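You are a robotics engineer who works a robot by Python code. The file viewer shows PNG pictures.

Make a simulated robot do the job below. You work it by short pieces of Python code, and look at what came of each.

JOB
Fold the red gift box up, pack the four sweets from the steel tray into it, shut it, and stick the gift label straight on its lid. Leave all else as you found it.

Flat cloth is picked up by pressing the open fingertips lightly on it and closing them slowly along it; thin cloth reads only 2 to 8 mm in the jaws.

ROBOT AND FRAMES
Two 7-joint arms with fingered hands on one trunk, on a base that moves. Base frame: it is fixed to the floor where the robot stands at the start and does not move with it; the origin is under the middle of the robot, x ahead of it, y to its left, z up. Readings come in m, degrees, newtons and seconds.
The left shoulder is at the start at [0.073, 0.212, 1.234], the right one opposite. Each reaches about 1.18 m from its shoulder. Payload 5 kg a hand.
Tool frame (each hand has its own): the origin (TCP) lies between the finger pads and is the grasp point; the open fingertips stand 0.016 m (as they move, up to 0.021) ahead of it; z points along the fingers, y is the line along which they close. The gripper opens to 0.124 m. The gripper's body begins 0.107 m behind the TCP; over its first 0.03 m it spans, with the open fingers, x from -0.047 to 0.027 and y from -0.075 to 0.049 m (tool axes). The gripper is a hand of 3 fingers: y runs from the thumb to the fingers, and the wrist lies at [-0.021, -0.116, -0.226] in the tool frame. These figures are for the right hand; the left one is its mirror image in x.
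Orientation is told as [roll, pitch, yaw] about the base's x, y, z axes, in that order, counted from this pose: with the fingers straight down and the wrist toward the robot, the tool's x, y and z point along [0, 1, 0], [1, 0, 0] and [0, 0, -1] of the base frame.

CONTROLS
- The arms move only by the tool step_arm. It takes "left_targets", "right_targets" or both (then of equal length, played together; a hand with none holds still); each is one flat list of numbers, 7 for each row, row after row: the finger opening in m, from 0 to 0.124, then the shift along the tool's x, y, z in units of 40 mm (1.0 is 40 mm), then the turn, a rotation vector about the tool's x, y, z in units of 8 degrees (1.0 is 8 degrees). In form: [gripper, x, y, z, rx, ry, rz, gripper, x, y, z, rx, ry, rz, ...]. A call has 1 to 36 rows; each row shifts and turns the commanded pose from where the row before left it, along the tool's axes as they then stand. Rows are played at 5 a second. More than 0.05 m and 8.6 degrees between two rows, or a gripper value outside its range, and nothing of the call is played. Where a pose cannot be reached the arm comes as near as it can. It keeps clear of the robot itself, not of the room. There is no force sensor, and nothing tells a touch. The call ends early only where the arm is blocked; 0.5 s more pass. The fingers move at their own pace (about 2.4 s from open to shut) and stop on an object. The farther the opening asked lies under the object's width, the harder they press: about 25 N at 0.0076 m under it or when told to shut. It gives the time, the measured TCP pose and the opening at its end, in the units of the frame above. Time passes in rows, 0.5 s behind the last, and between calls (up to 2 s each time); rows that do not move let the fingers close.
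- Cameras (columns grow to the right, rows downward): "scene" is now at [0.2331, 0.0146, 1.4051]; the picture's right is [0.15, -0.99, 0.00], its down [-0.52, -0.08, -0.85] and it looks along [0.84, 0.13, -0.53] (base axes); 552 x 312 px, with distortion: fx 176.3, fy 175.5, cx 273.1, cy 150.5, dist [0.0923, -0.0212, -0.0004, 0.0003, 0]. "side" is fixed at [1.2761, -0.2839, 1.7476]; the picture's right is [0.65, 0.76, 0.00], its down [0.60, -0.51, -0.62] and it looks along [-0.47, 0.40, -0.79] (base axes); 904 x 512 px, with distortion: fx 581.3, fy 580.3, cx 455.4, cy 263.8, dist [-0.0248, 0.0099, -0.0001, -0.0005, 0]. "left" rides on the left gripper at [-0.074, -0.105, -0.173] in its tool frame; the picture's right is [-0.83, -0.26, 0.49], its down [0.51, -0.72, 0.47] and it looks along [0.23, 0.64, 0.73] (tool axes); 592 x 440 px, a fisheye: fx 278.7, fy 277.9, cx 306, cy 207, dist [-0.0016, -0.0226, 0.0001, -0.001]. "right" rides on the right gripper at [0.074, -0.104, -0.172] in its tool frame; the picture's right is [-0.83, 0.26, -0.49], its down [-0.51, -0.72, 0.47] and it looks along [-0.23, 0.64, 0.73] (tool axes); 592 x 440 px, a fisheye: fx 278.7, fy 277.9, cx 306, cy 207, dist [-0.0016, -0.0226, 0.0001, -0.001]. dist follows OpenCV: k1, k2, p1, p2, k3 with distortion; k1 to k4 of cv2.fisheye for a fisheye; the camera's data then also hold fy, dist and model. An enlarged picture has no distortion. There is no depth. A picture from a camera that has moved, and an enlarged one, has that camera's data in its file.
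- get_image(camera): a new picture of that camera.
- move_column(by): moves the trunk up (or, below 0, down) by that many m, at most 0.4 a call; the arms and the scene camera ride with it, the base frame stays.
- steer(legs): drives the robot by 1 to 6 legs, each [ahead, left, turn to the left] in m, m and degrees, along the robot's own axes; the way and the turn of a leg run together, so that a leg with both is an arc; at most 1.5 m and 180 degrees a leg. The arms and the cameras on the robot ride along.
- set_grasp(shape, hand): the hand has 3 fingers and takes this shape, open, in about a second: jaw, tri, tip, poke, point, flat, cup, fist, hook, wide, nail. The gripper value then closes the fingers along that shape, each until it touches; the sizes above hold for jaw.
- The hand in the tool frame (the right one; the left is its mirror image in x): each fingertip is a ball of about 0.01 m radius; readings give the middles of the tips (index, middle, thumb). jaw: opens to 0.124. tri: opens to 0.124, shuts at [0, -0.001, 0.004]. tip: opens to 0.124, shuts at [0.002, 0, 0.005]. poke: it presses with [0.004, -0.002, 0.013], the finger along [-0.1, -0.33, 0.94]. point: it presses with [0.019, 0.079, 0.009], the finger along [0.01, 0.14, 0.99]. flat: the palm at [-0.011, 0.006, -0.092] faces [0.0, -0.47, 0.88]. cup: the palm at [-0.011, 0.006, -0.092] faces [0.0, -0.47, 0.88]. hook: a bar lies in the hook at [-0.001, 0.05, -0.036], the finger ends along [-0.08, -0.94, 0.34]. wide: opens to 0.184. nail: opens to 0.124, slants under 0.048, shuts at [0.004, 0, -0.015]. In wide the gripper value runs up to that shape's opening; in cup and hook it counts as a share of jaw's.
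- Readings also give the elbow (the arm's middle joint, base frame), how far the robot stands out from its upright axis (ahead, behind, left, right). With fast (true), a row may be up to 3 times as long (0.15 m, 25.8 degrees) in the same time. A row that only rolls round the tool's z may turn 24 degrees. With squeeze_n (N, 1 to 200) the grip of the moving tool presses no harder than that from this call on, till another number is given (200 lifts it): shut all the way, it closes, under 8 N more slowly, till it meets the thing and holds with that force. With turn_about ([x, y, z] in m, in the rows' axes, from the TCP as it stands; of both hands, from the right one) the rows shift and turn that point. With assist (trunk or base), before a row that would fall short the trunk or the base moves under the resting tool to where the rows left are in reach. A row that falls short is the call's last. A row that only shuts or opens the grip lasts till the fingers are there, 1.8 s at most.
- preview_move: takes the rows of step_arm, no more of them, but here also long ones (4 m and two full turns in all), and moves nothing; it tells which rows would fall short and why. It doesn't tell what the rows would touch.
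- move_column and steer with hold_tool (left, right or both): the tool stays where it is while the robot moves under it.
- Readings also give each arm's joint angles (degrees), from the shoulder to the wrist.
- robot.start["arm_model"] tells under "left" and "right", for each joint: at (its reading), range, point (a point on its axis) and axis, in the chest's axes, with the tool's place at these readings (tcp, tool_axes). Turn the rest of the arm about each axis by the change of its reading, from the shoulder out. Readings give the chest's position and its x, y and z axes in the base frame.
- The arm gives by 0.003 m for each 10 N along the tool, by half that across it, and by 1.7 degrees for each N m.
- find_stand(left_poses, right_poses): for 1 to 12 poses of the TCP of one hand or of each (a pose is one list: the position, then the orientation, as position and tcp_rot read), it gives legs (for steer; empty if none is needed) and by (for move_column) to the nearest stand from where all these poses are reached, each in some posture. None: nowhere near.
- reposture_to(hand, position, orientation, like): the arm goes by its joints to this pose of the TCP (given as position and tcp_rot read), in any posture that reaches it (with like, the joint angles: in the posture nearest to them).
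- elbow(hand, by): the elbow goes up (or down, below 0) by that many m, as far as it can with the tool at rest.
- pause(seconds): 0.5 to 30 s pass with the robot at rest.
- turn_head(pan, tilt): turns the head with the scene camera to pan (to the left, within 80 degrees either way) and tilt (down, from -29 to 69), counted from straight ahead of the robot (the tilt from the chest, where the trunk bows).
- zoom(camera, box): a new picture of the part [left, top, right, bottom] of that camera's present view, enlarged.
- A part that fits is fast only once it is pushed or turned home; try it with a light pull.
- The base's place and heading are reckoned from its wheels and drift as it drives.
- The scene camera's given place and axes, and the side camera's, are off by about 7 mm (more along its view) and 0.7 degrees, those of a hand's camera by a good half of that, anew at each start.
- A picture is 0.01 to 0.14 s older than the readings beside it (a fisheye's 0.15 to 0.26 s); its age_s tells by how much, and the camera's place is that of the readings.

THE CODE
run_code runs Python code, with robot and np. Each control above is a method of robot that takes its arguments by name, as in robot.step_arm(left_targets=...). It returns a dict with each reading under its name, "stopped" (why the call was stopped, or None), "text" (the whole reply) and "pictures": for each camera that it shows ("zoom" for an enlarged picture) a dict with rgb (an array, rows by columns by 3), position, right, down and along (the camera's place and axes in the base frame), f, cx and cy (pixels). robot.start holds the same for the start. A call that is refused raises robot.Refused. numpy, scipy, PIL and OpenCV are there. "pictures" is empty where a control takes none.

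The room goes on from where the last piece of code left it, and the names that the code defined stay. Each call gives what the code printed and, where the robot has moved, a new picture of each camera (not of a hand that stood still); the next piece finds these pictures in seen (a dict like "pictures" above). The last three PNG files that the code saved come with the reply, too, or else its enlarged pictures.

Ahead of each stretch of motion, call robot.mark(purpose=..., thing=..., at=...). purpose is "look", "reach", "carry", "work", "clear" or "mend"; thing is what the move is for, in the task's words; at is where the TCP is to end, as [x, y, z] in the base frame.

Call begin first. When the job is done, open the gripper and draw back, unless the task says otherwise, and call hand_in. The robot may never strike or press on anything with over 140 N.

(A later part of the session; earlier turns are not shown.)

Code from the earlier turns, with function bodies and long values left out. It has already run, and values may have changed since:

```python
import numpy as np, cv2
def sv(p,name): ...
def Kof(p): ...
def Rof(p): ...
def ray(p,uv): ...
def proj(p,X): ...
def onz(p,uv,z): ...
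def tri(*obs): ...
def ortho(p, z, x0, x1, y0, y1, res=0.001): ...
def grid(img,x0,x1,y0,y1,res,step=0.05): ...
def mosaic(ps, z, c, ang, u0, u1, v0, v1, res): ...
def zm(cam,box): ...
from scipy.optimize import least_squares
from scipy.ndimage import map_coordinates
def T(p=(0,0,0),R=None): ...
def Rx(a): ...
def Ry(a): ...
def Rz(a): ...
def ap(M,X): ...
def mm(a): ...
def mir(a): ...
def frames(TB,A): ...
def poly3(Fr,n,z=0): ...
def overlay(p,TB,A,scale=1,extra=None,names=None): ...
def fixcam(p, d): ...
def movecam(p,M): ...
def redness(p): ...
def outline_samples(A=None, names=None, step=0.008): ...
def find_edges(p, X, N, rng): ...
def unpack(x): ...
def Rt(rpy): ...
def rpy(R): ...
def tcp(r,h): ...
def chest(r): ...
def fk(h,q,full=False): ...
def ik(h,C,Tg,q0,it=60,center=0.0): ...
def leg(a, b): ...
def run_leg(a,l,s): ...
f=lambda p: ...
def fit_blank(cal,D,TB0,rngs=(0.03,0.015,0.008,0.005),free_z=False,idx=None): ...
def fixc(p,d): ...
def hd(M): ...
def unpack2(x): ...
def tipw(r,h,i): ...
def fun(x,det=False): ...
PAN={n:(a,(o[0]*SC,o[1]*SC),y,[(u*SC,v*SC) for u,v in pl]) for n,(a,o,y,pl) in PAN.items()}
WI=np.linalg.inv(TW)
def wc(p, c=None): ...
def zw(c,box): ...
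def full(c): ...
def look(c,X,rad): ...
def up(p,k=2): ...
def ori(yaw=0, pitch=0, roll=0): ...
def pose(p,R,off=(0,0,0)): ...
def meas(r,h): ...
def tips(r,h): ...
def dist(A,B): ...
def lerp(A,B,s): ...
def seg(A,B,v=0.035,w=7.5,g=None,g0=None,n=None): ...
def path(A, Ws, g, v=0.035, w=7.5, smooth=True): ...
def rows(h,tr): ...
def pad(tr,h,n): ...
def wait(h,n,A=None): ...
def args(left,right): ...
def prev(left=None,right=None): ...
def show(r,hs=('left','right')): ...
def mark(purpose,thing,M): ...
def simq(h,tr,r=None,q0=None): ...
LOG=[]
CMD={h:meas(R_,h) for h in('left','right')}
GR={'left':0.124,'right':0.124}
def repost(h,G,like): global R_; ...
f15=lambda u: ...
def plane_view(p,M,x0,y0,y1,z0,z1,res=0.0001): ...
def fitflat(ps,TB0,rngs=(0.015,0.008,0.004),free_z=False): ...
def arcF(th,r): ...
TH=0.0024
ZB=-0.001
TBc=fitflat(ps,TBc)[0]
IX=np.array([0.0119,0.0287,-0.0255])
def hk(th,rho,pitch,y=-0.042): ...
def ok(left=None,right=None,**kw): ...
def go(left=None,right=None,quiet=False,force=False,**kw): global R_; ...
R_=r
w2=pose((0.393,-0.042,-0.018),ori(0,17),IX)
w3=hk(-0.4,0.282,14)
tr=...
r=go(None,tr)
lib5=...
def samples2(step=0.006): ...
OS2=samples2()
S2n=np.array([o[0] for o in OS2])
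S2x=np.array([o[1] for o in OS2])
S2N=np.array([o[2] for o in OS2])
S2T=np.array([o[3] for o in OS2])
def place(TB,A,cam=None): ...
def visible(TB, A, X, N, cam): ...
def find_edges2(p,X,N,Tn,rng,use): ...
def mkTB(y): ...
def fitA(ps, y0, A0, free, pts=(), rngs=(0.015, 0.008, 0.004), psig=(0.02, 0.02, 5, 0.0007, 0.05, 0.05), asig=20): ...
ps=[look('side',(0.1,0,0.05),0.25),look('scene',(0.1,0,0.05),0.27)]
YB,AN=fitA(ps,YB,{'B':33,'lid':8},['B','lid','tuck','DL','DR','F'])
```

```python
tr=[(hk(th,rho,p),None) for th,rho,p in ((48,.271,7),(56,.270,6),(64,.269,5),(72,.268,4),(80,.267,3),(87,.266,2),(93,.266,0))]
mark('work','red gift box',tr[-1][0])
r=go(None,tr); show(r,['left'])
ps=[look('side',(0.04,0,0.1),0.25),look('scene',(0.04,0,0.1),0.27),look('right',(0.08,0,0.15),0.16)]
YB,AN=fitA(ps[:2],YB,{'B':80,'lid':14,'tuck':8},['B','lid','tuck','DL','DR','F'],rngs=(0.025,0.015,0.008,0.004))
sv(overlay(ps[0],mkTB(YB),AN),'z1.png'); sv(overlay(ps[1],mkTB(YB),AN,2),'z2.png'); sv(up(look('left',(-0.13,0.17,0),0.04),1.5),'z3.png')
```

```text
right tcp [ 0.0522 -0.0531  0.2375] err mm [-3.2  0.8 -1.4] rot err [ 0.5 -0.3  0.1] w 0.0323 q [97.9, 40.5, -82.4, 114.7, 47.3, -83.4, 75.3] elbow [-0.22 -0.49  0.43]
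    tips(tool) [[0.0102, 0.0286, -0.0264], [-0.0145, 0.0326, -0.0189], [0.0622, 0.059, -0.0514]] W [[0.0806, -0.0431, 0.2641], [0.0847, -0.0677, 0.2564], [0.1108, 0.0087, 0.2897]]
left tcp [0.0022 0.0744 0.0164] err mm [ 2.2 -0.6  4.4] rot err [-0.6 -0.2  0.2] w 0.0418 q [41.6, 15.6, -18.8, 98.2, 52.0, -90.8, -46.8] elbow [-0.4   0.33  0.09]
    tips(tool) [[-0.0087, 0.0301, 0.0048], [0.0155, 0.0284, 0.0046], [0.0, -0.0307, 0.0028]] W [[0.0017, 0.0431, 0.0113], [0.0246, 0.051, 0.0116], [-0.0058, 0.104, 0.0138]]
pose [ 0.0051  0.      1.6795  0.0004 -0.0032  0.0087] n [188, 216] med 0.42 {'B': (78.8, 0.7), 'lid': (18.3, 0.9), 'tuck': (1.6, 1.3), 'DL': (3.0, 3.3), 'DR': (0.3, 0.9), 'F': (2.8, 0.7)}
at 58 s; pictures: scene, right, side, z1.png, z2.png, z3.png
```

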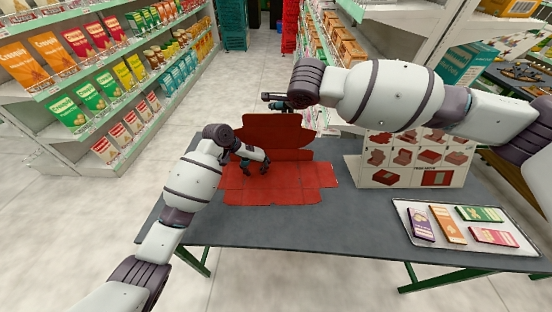

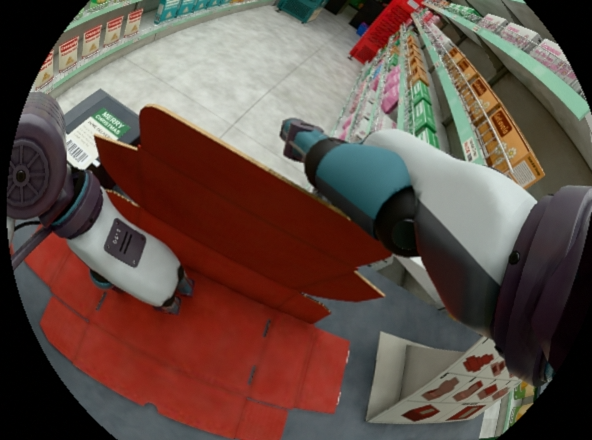

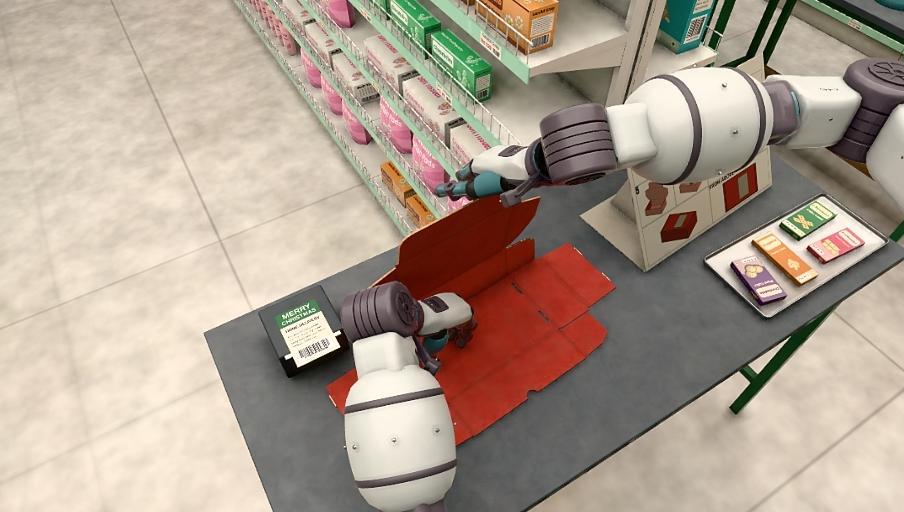

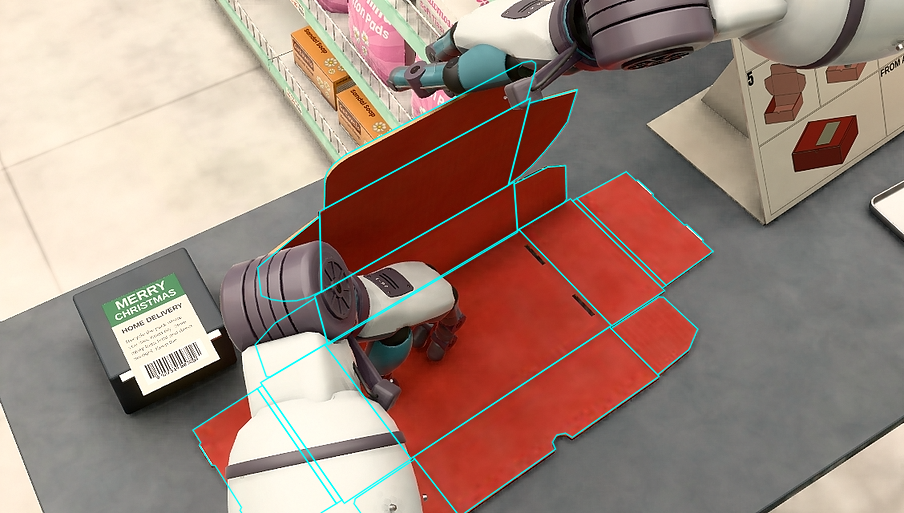

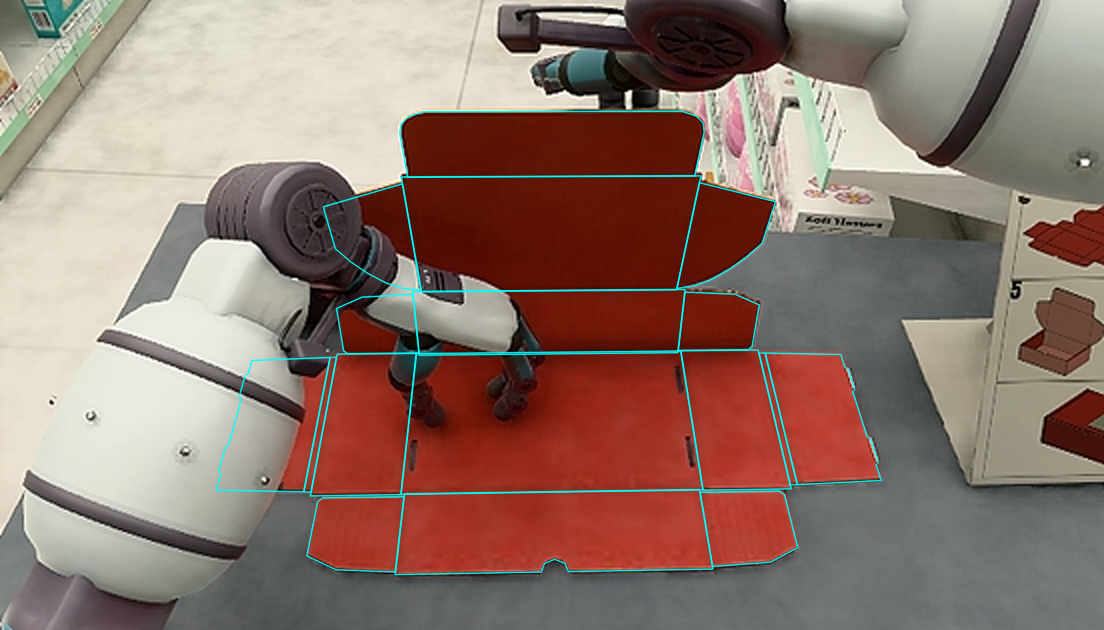

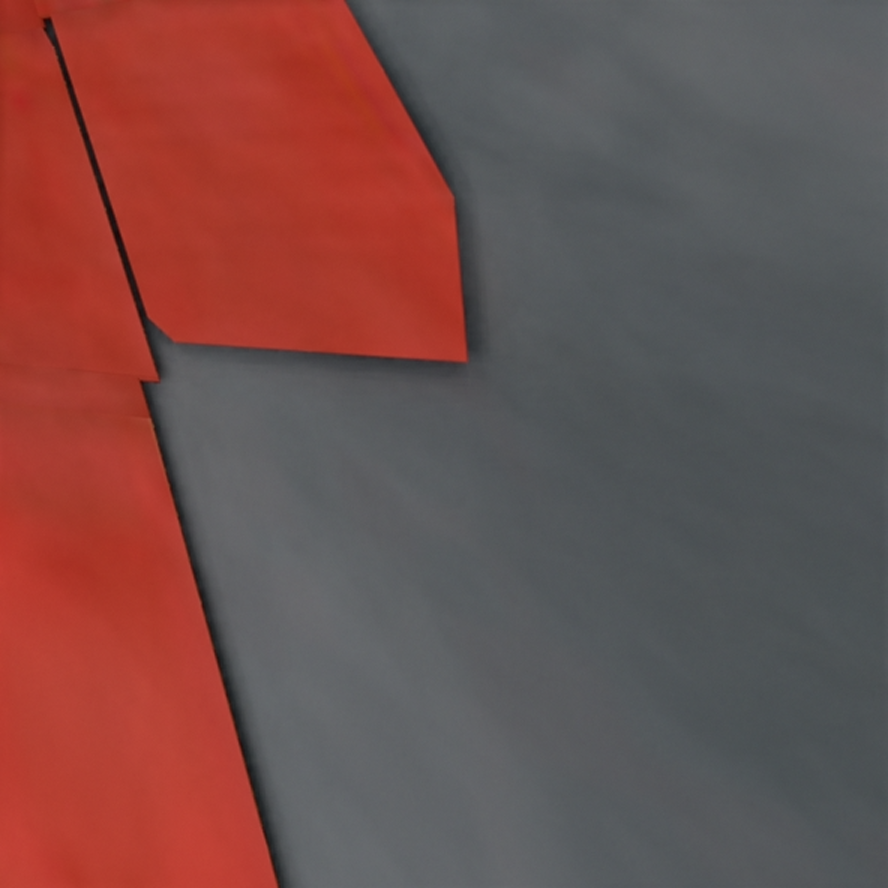

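```python
H2=pose((-0.036,0.075,0.012),ori(-35,2))
tr=[(hk(th,rho,p),None) for th,rho,p in ((85,.267,1),(76,.267,2),(68,.268,3),(62,.269,4))]
up1=T((0,0,0.014))@CMD['left']; up2=T((0,0,0.014))@H2
tl=wait('left',3)+seg(CMD['left'],up1,n=1)+seg(up1,up2,w=8)+seg(up2,H2,n=2)
mark('reach','red gift box',H2)
r=go(tl,tr)
ps=[look('side',(0.06,0,0.1),0.25),look('scene',(0.06,0,0.1),0.27)]
YB,AN=fitA(ps[:2],YB,{'B':60,'lid':8,'tuck':0},['B','lid','tuck','F'],rngs=(0.03,0.015,0.008,0.004))
sv(overlay(ps[0],mkTB(YB),AN),'z1.png'); sv(overlay(ps[1],mkTB(YB),AN,2),'z2.png')
Fr=frames(mkTB(YB),AN); print(ap(np.linalg.inv(Fr['tuck']),tips(R_,'right')))
```

```text
left tcp [-0.0351  0.0754  0.0174] err mm [0.9 0.4 5.4] rot err [0.1 0.2 0.2] w 0.0428 q [28.8, 13.3, -17.0, 115.2, 25.3, -82.1, -10.0] elbow [-0.5   0.31  0.04]
    tips(tool) [[-0.0087, 0.0301, 0.0048], [0.0155, 0.0284, 0.0046], [0.0, -0.0307, 0.0028]] W [[-0.0153, 0.051, 0.0135], [-0.0028, 0.0718, 0.0137], [-0.0602, 0.0929, 0.0136]]
right tcp [ 0.1963 -0.0531  0.203 ] err mm [0.4 0.8 1.2] rot err [0.3 0.2 0.1] w 0.0323 q [97.2, 33.1, -83.8, 92.4, 44.1, -70.9, 66.0] elbow [-0.18 -0.44  0.42]
    tips(tool) [[0.0108, 0.0291, -0.0262], [-0.0145, 0.0326, -0.0189], [0.0622, 0.059, -0.0514]] W [[0.2236, -0.0424, 0.2311], [0.2276, -0.0677, 0.2239], [0.2516, 0.0089, 0.2585]]
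pose [ 0.0016  0.0003  1.0951  0.001  -0.01    0.011 ] n [244, 240] med 0.66 {'B': (54.1, 0.8), 'lid': (7.2, 1.2), 'tuck': (4.3, 1.9), 'F': (2.3, 0.6)}
[[ 0.0475 -0.0469 -0.0107]
 [ 0.0424 -0.0723 -0.0169]
 [ 0.0844  0.0038 -0.0258]]
at 61 s; pictures: scene, right, left, side, z1.png, z2.png
```

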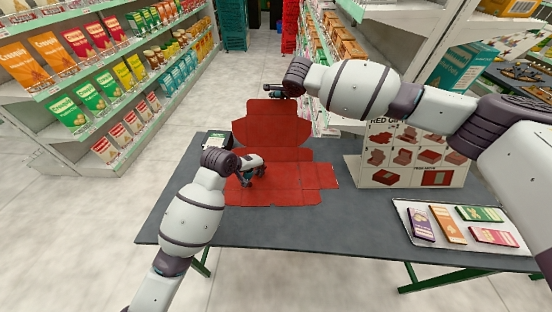

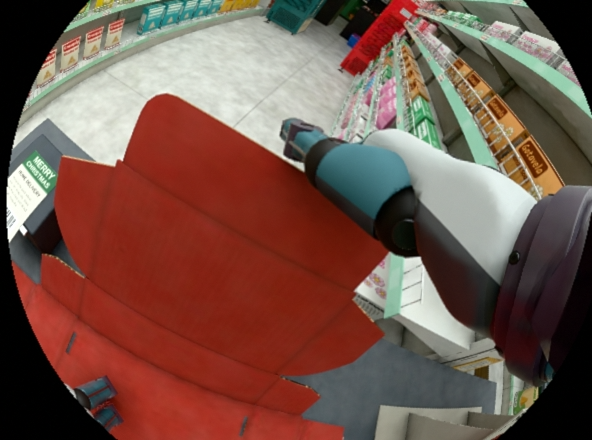

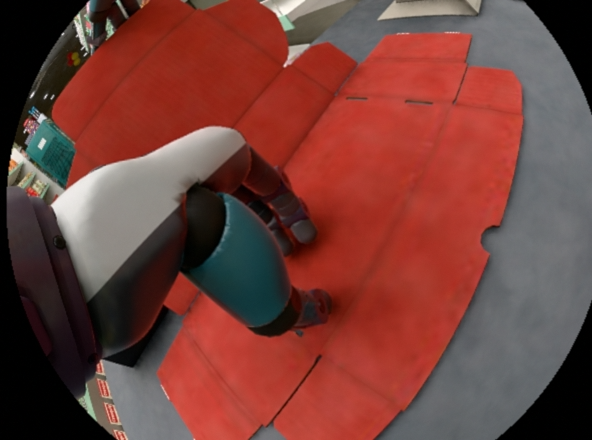

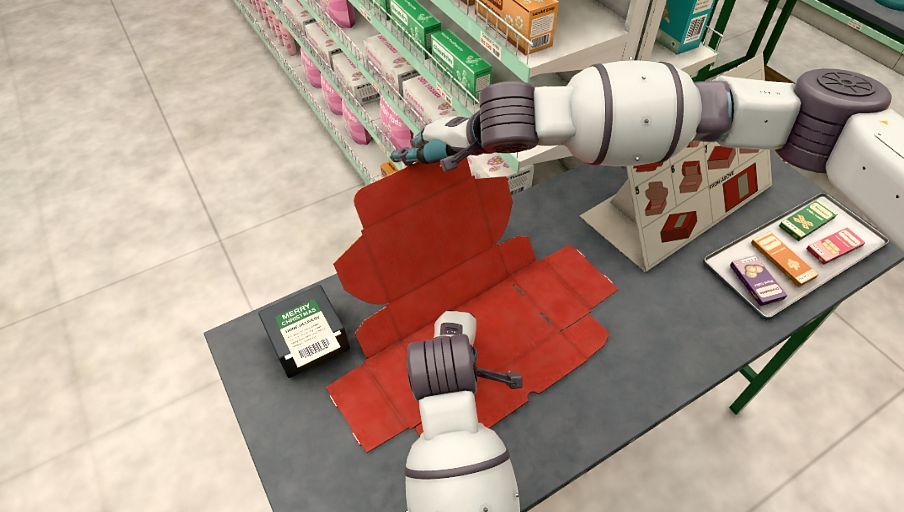

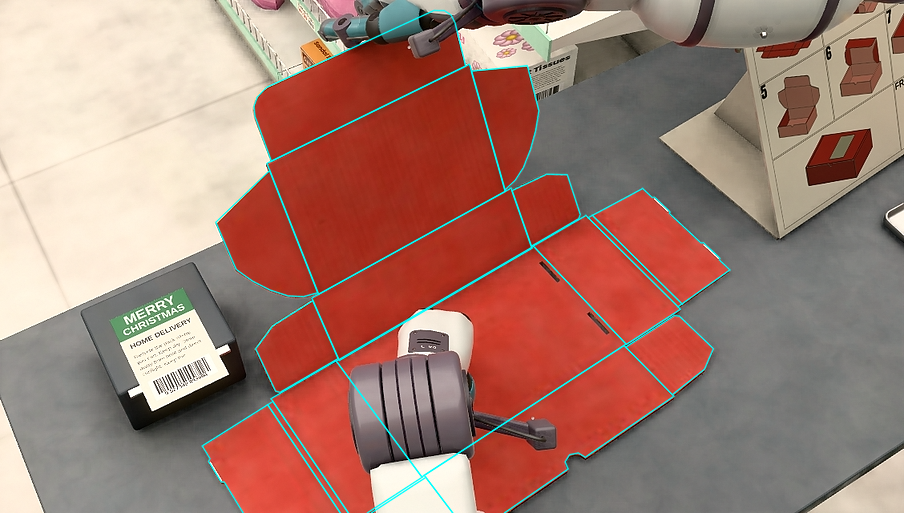

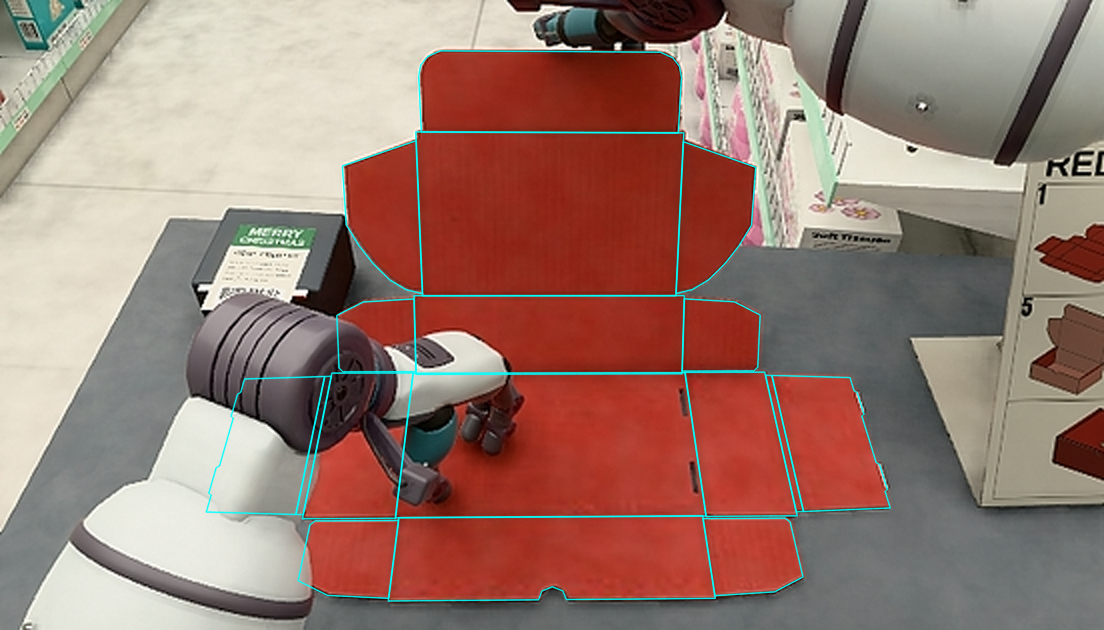

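```python
XH=0.080
tr=[(hk(th,rho,p),None) for th,rho,p in ((69,.268,3),(77,.267,2),(85,.266,1),(93,.265,0),(101,.264,0),(108,.263,0),(114,.262,0),(118,.262,0))]
mark('work','red gift box',tr[-1][0])
r=go(None,tr); show(r,['left'])
ps=[look('side',(0.0,0,0.1),0.25),look('scene',(0.0,0,0.1),0.27),look('left',(0.03,-0.1,0.1),0.12)]
YB,AN=fitA(ps,YB,{'B':103,'lid':20,'tuck':3},['B','lid','tuck','F'],rngs=(0.03,0.015,0.008,0.004))
sv(overlay(ps[0],mkTB(YB),AN),'z1.png'); sv(overlay(ps[1],mkTB(YB),AN,2),'z2.png'); sv(overlay(ps[2],mkTB(YB),AN,1.5),'z3.png')
Fr=frames(mkTB(YB),AN); print(ap(np.linalg.inv(Fr['tuck']),tips(R_,'right')))
```

```text
right tcp [-0.0596 -0.053   0.208 ] err mm [ 0.2  0.9 -2.2] rot err [ 0.1 -0.2 -0.1] w 0.0325 q [94.5, 43.7, -84.4, 130.1, 42.7, -90.5, 85.4] elbow [-0.24 -0.52  0.41]
    tips(tool) [[0.0108, 0.0291, -0.0262], [-0.0145, 0.0326, -0.0189], [0.0622, 0.059, -0.0514]] W [[-0.0306, -0.0423, 0.2343], [-0.0271, -0.0676, 0.2269], [-0.0007, 0.009, 0.2597]]
left tcp [-0.0347  0.0756  0.0179] err mm [1.3 0.6 5.9] rot err [0.3 0.1 0.1] w 0.0402 q [28.9, 13.3, -17.1, 115.2, 25.3, -82.3, -10.0] elbow [-0.49  0.31  0.05]
    tips(tool) [[-0.0087, 0.0301, 0.0048], [0.0155, 0.0284, 0.0046], [0.0001, -0.0309, 0.0043]] W [[-0.0149, 0.0511, 0.0139], [-0.0025, 0.072, 0.0142], [-0.0599, 0.0933, 0.0126]]
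pose [ 0.0007 -0.0003  0.9593  0.0006 -0.0076  0.0113] n [253, 188, 60] med 0.6 {'B': (106.6, 0.3), 'lid': (14.3, 0.5), 'tuck': (2.8, 0.9), 'F': (3.2, 0.6)}
[[ 0.035  -0.0414 -0.0117]
 [ 0.0272 -0.0668 -0.0102]
 [ 0.039   0.0094 -0.0514]]
at 63 s; pictures: scene, right, side, z1.png, z2.png, z3.png
```

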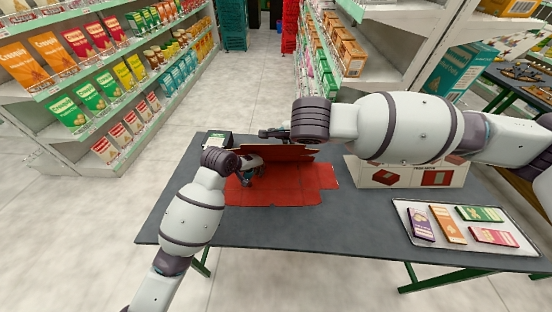

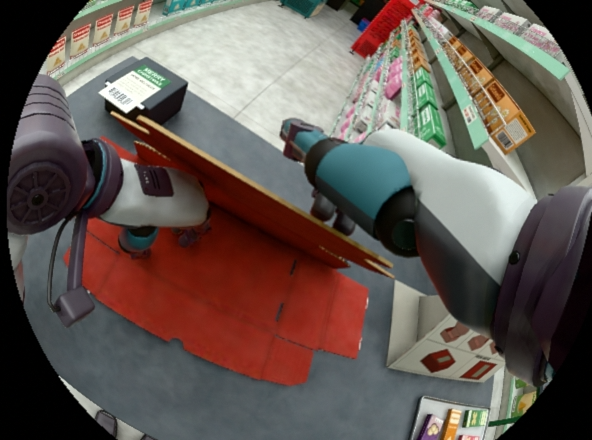

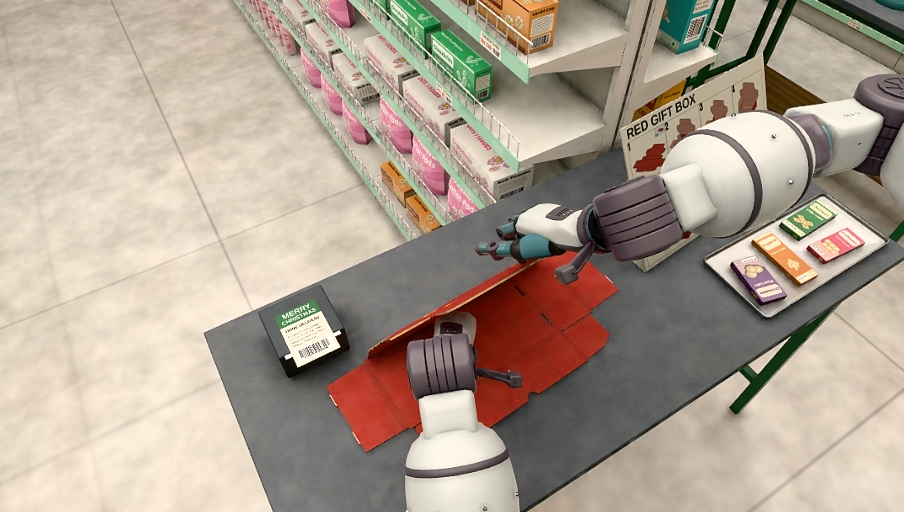

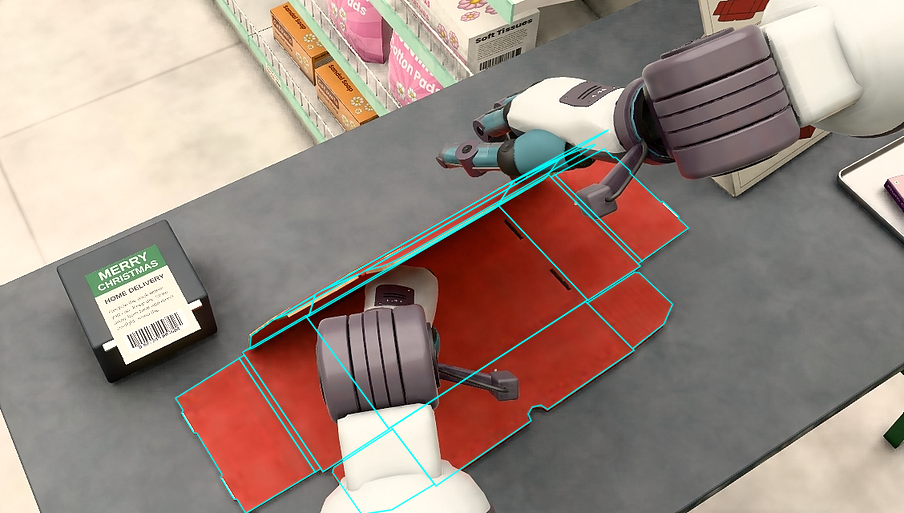

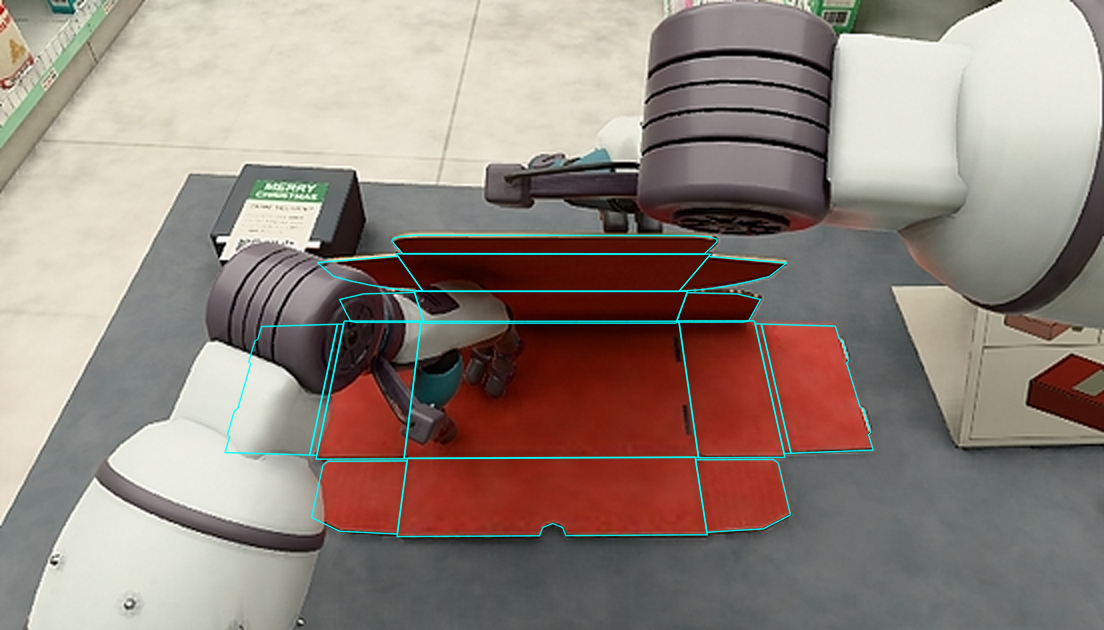

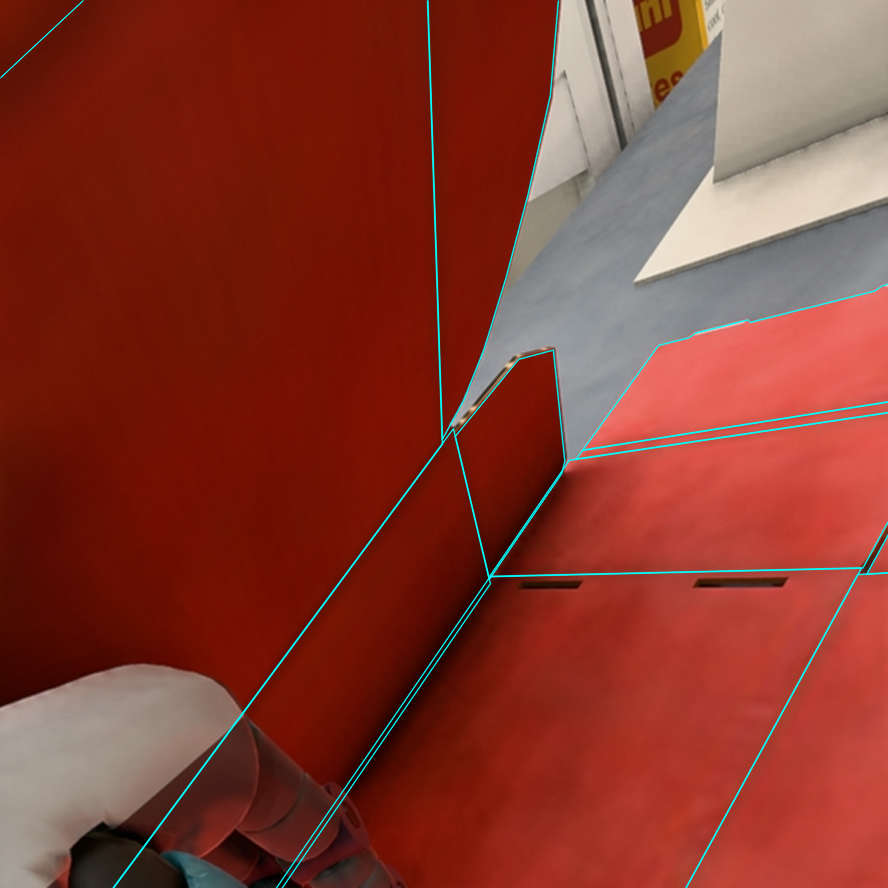

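```python
tr=[(hk(th,rho,p),None) for th,rho,p in ((111,.263,0),(103,.264,0),(95,.266,0),(87,.268,0),(80,.27,0),(75,.27,0))]
mark('clear','red gift box',tr[-1][0])
r=go(None,tr)
ps=[look('side',(0.04,0,0.1),0.25),look('scene',(0.04,0,0.1),0.27),look('left',(0.08,-0.12,0.1),0.12)]
YB,AN=fitA(ps,YB,{'B':77,'lid':3,'tuck':0},['B','lid','tuck','F'],rngs=(0.03,0.015,0.008,0.004))
sv(overlay(ps[0],mkTB(YB),AN),'z1.png'); sv(overlay(ps[2],mkTB(YB),AN,1.5),'z3.png')
Fr=frames(mkTB(YB),AN); print(ap(np.linalg.inv(Fr['tuck']),tips(R_,'right')))
```

```text
right tcp [ 0.1326 -0.0562  0.2313] err mm [-1.7 -2.3  1.5] rot err [ 0.   0.2 -0. ] w 0.032 q [99.0, 36.4, -82.6, 101.6, 49.0, -78.3, 68.2] elbow [-0.2  -0.46  0.44]
    tips(tool) [[0.0108, 0.0291, -0.0262], [-0.0147, 0.0318, -0.0194], [0.0622, 0.059, -0.0514]] W [[0.1617, -0.0454, 0.2574], [0.1644, -0.0709, 0.2505], [0.1917, 0.006, 0.2825]]
pose [ 0.0005 -0.0003  0.8125  0.0014 -0.0133 -0.0003] n [250, 242, 49] med 0.56 {'B': (69.3, 0.5), 'lid': (5.6, 0.8), 'tuck': (1.1, 1.4), 'F': (2.5, 0.6)}
[[ 0.0458 -0.0474 -0.0084]
 [ 0.0397 -0.073  -0.0123]
 [ 0.0775  0.0035 -0.0322]]
at 65 s; pictures: scene, right, side, z1.png, z3.png
```

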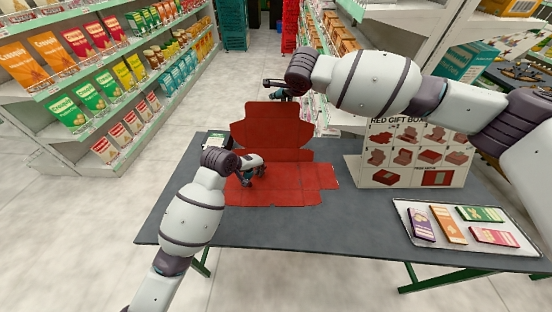

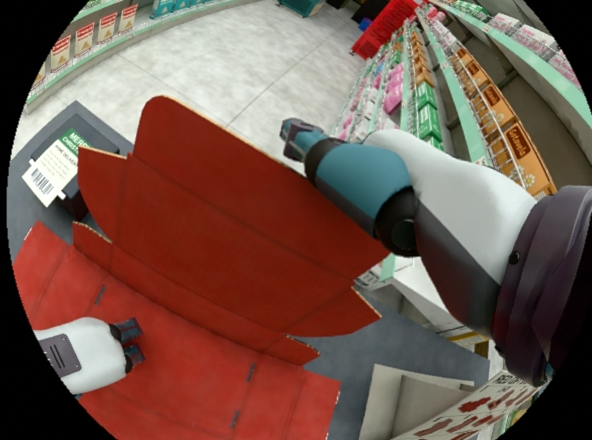

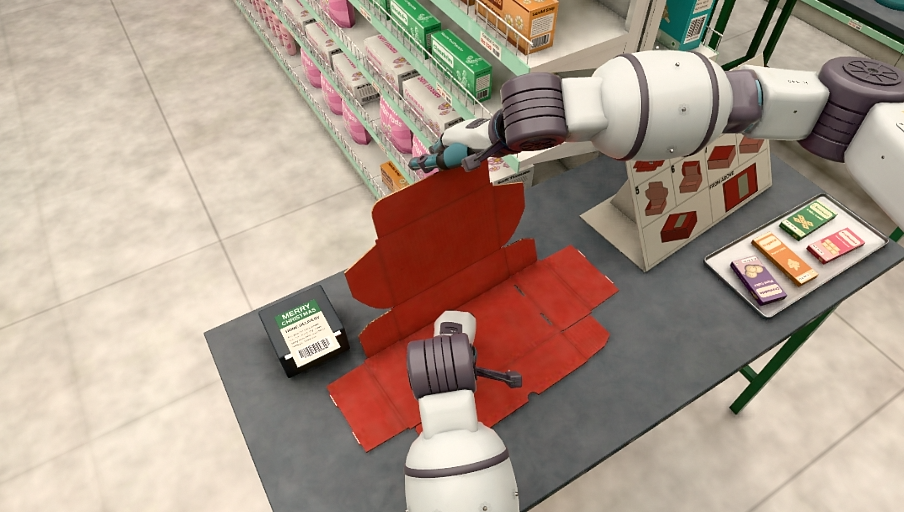

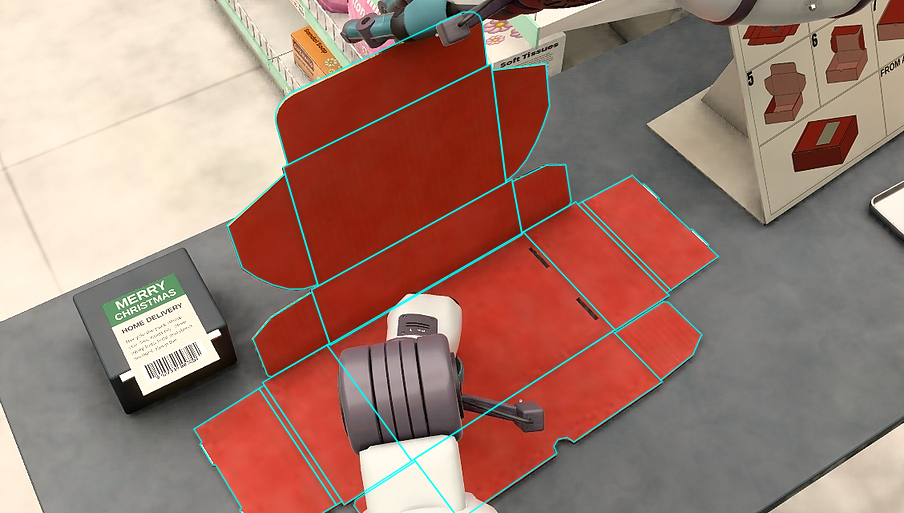

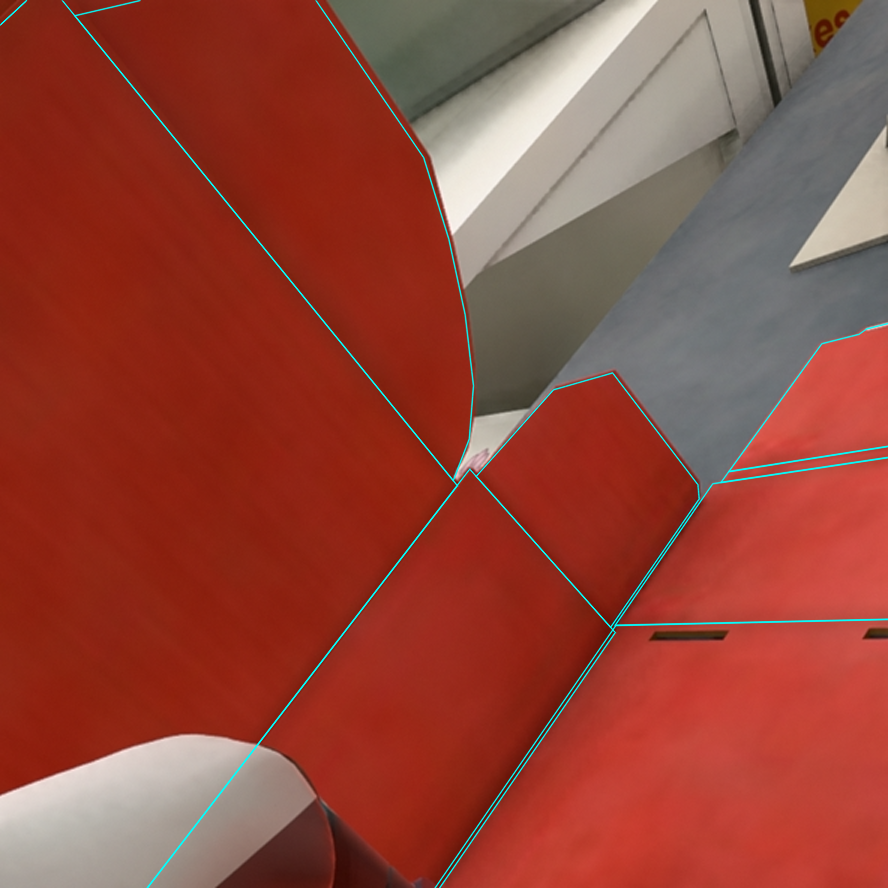

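```python
H3=pose((-0.005,0.25,0.0125),ori(-12,1))
up1=T((0,0,0.022))@CMD['left']; up2=T((0,0,0.022))@H3
tl=path(CMD['left'],[up1,up2,T((0,0,0.008))@H3],0.04,v=0.03)+[(T((0,0,0.003))@H3,None),(H3,None)]
mark('reach','red gift box',H3)
r=go(tl,None)
def hk2(th,rho,y=-0.042):
    t=np.radians(th); o=0.0135+0.009*np.clip((th-110)/50,0,1)
    return pose((XH+rho*np.cos(t)+o*np.sin(t),y,-0.001+rho*np.sin(t)-o*np.cos(t)),ori(0,0),IX)
DOWN=((83,.267),(92,.265),(101,.264),(110,.262),(119,.258),(128,.245),(136,.225),(143,.205),(149,.185),(154,.175),(157,.17))
tr=[(hk2(*a),None) for a in DOWN]
mark('work','red gift box',tr[-1][0])
r=go(None,tr); show(r,['left'])
ps=[look('side',(-0.05,0,0.05),0.25),look('scene',(-0.05,0,0.05),0.27),look('left',(0.0,0.1,0.04),0.12)]
YB,AN=fitA(ps,YB,{'B':149,'lid':14,'tuck':0},['B','lid','tuck'],rngs=(0.03,0.015,0.008,0.004))
sv(overlay(ps[0],mkTB(YB),AN),'z1.png'); sv(overlay(ps[2],mkTB(YB),AN,1.5),'z3.png')
```

```text
left tcp [-0.0045  0.2517  0.0162] err mm [0.5 1.7 3.7] rot err [0.3 0.3 0.2] w 0.0415 q [26.5, 17.9, -3.2, 113.5, 21.7, -81.6, -1.4] elbow [-0.51  0.36  0.05]
    tips(tool) [[-0.0087, 0.0301, 0.0048], [0.0155, 0.0284, 0.0046], [-0.0004, -0.0305, 0.0031]] W [[0.0232, 0.237, 0.0117], [0.0265, 0.261, 0.012], [-0.0344, 0.2575, 0.0127]]
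right tcp [-0.0993 -0.0541  0.0609] err mm [-2.7 -0.2  0.7] rot err [-0.  -0.3 -0.1] w 0.032 q [83.6, 43.5, -94.6, 128.5, 25.1, -84.7, 91.7] elbow [-0.26 -0.51  0.34]
    tips(tool) [[0.0108, 0.0291, -0.0262], [-0.0147, 0.0318, -0.0194], [0.0622, 0.059, -0.0514]] W [[-0.0703, -0.0434, 0.0872], [-0.0677, -0.0689, 0.0804], [-0.0405, 0.008, 0.1126]]
left tcp [-0.0044  0.2517  0.0163] err mm [0.6 1.7 3.8] rot err [0.3 0.3 0.2] w 0.0412 q [26.4, 17.9, -3.3, 113.3, 21.7, -81.6, -1.4] elbow [-0.51  0.35  0.05]
    tips(tool) [[-0.0087, 0.0301, 0.0048], [0.0155, 0.0284, 0.0046], [-0.0004, -0.0305, 0.0031]] W [[0.0233, 0.237, 0.0118], [0.0266, 0.2611, 0.0121], [-0.0343, 0.2575, 0.0128]]
pose [ 0.0002 -0.0002  0.6866 -0.0002  0.0223  0.0167] n [182, 118, 91] med 0.58 {'B': (140.0, 4.6), 'lid': (26.2, 8.4), 'tuck': (3.3, 5.8)}
at 70 s; pictures: scene, right, left, side, z1.png, z3.png
```

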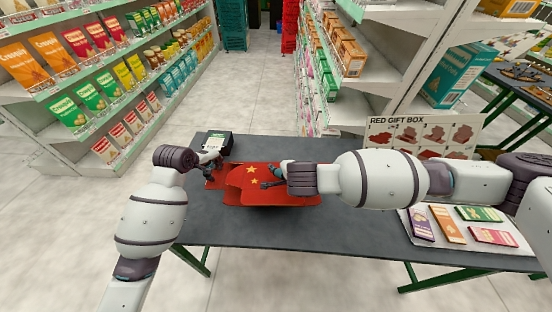

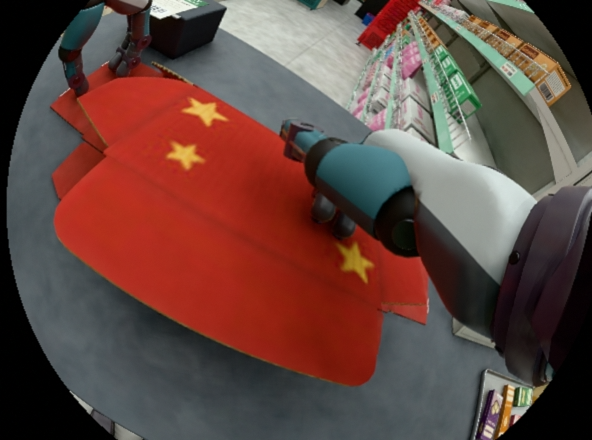

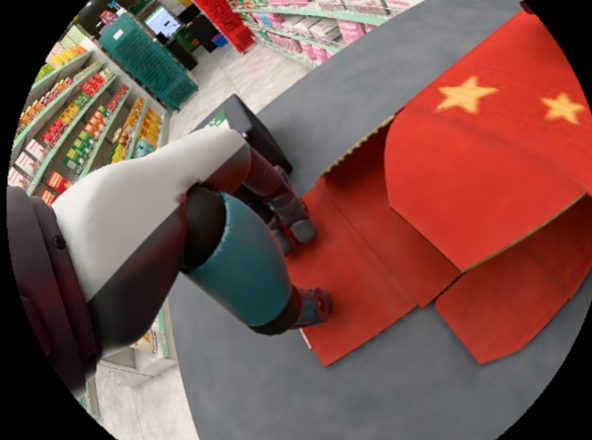

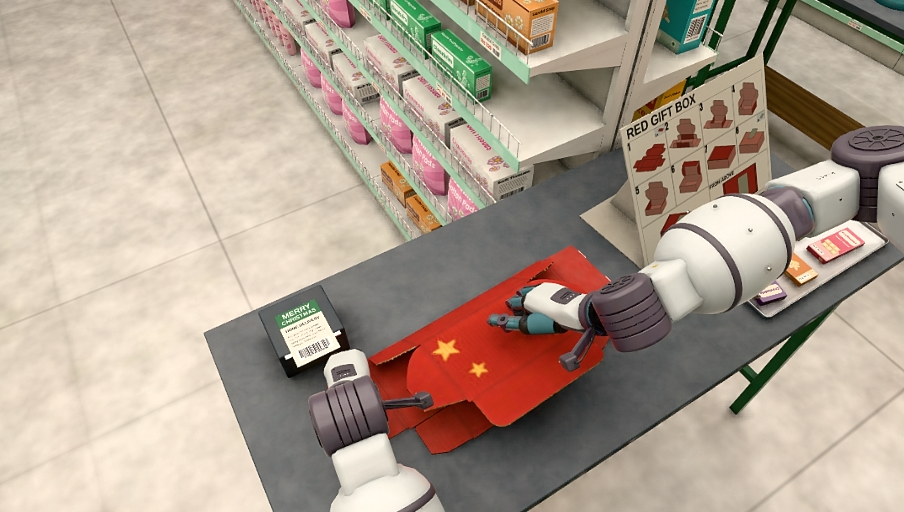

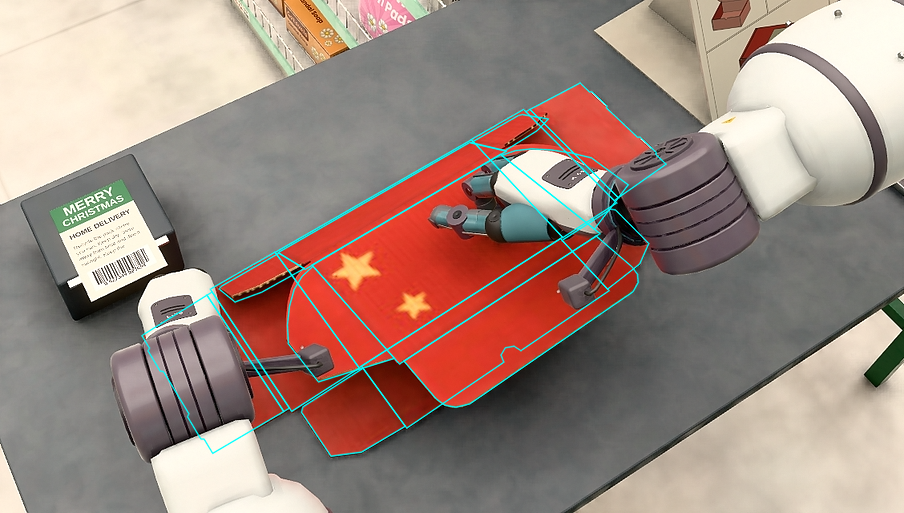

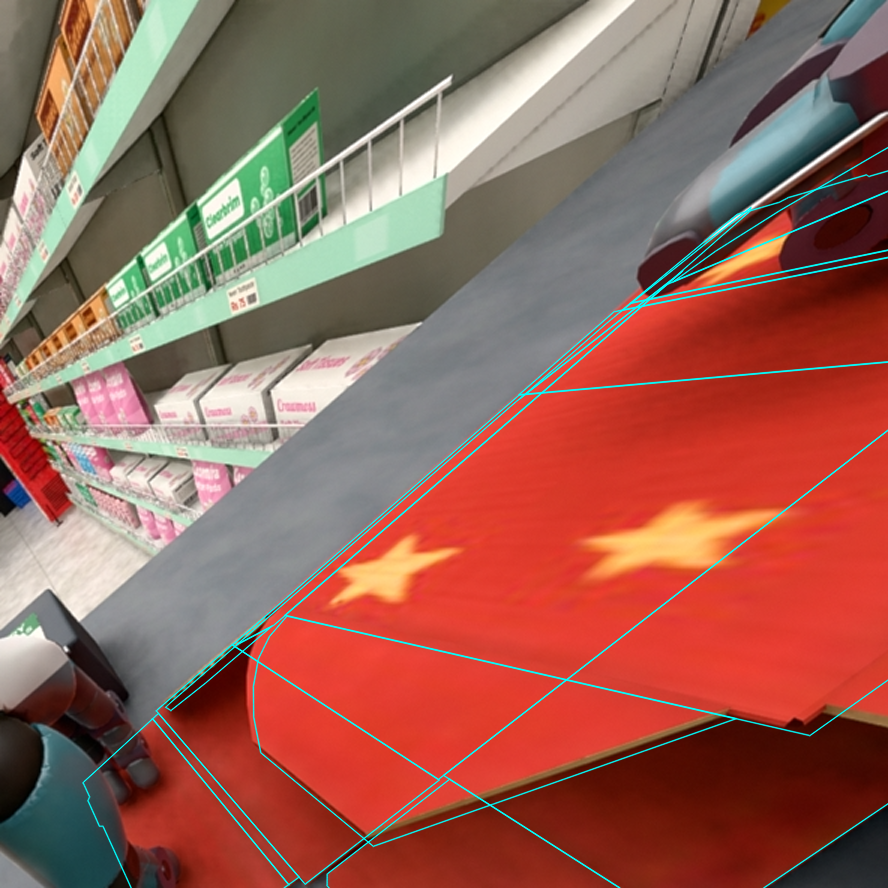

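```python
a=look('side',(0.04,0.16,0.03),0.06); b=zw('left',[300,90,440,230]); c=look('scene',(0.03,0.15,0.03),0.07)
sv(a,'z1.png'); sv(up(b,1.5),'z2.png'); sv(up(c,2),'z3.png')
```

```text
at 70 s; pictures: z1.png, z2.png, z3.png
```

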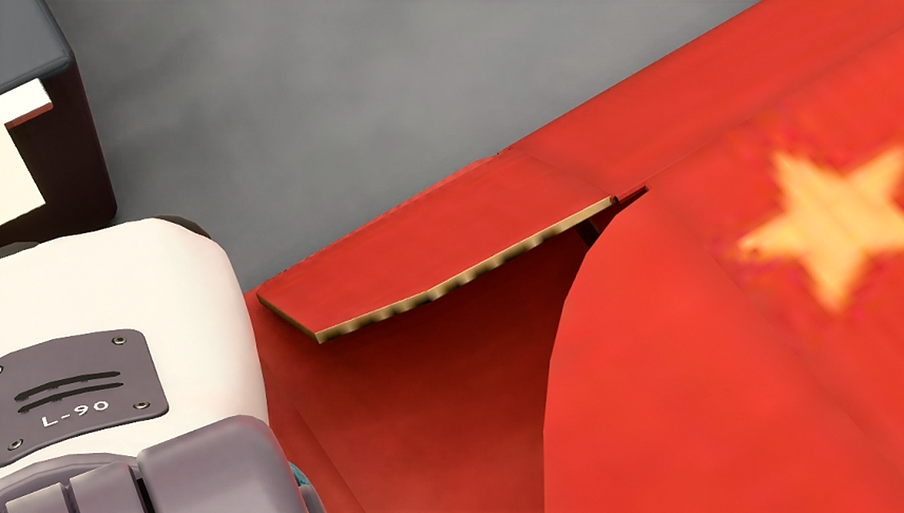

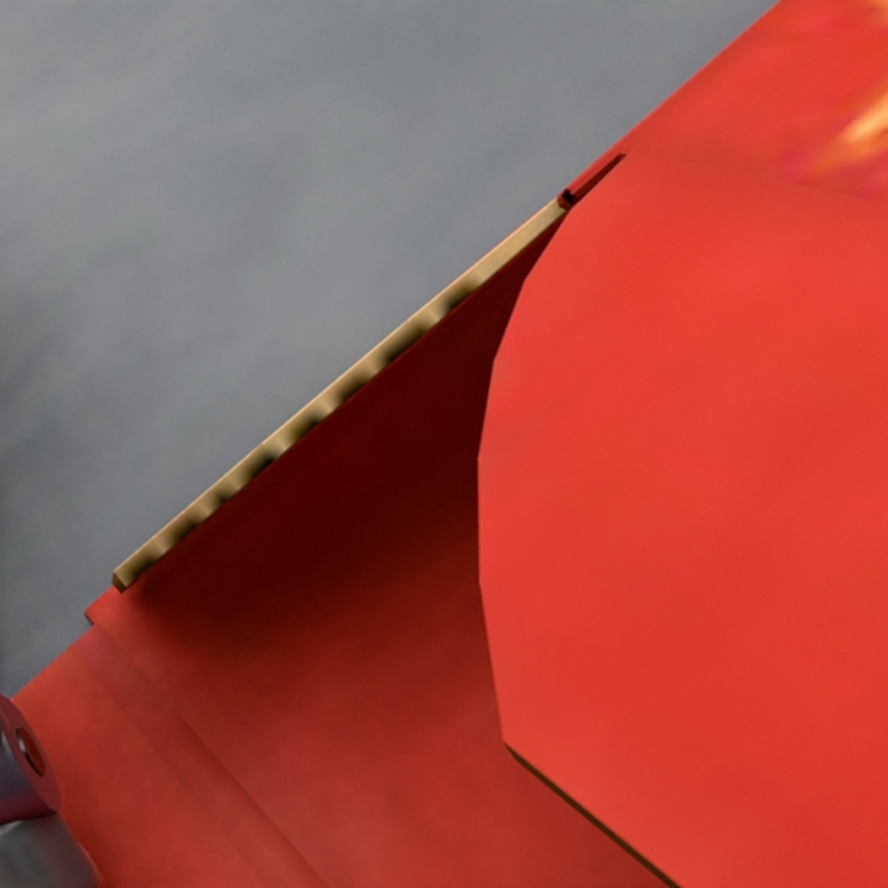

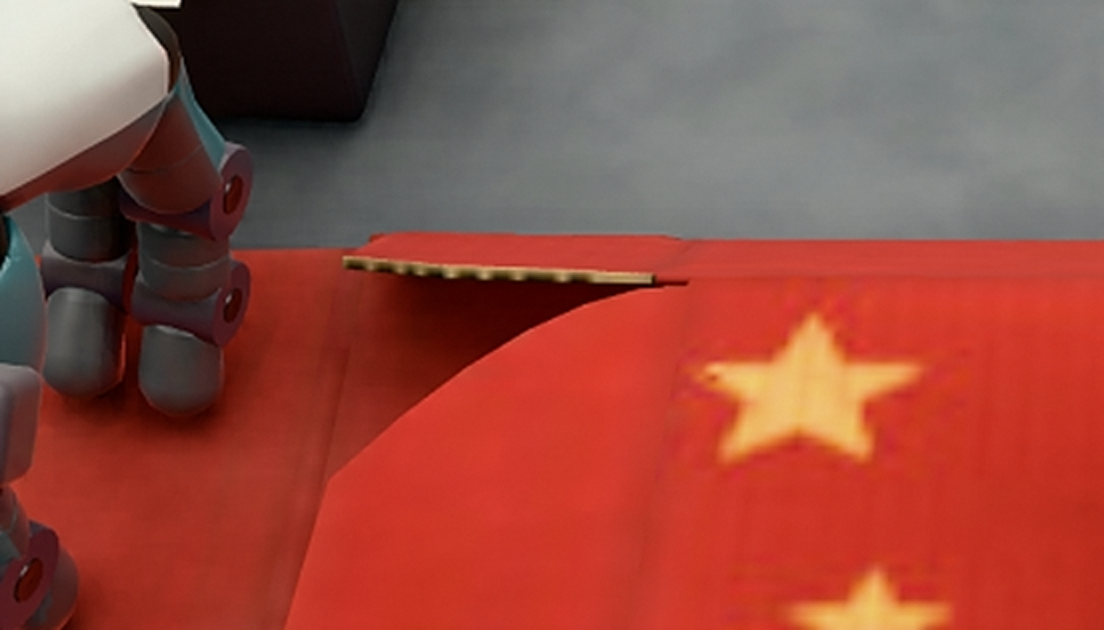

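```python
ds=lambda u,k:((u[0]+0.5)/k-0.5,(u[1]+0.5)/k-0.5)
pts=[]
for n,l,ua,ub,uc in (('BL',(71.7,-56.5,-2.4),(314,333),(112,573),(343,257)),('BL',(0,-71.9,-2.4),(610,197),(560,196),(654,273)),('lid',(0,117.5,-2.4),(648,186),(626,155),(688,281))):
    pts+=[(a,n,l,ua),(b,n,l,ds(ub,1.5)),(c,n,l,ds(uc,2))]; print(n,tri((a,ua),(b,ds(ub,1.5)),(c,ds(uc,2))))
pts+=[(b,'DL',(65.8,-119.5,-2.4),ds((503,741),1.5))]
YB,AN=fitA(ps,YB,{'B':140,'lid':24,'tuck':0},['B','lid','tuck','BL','DL'],pts=pts,rngs=(0.008,0.004))
sv(overlay(a,mkTB(YB),AN),'z1.png')
```

```text
BL (array([0.0376, 0.1972, 0.0375]), np.float64(0.001599206472020866))
BL (array([0.0245, 0.1249, 0.0489]), np.float64(0.001812299487885531))
lid (array([0.0214, 0.1168, 0.0501]), np.float64(0.00179787680754613))
pose [-0.0074  0.0014 -3.1202  0.0002  0.0056  0.0022] n [69, 42, 25] med 0.99 {'B': (137.6, 0.4), 'lid': (9.7, 3.9), 'tuck': (0.0, 20.0), 'BL': (1.5, 0.5), 'DL': (-0.1, 6.8)}
at 70 s; pictures: z1.png
```

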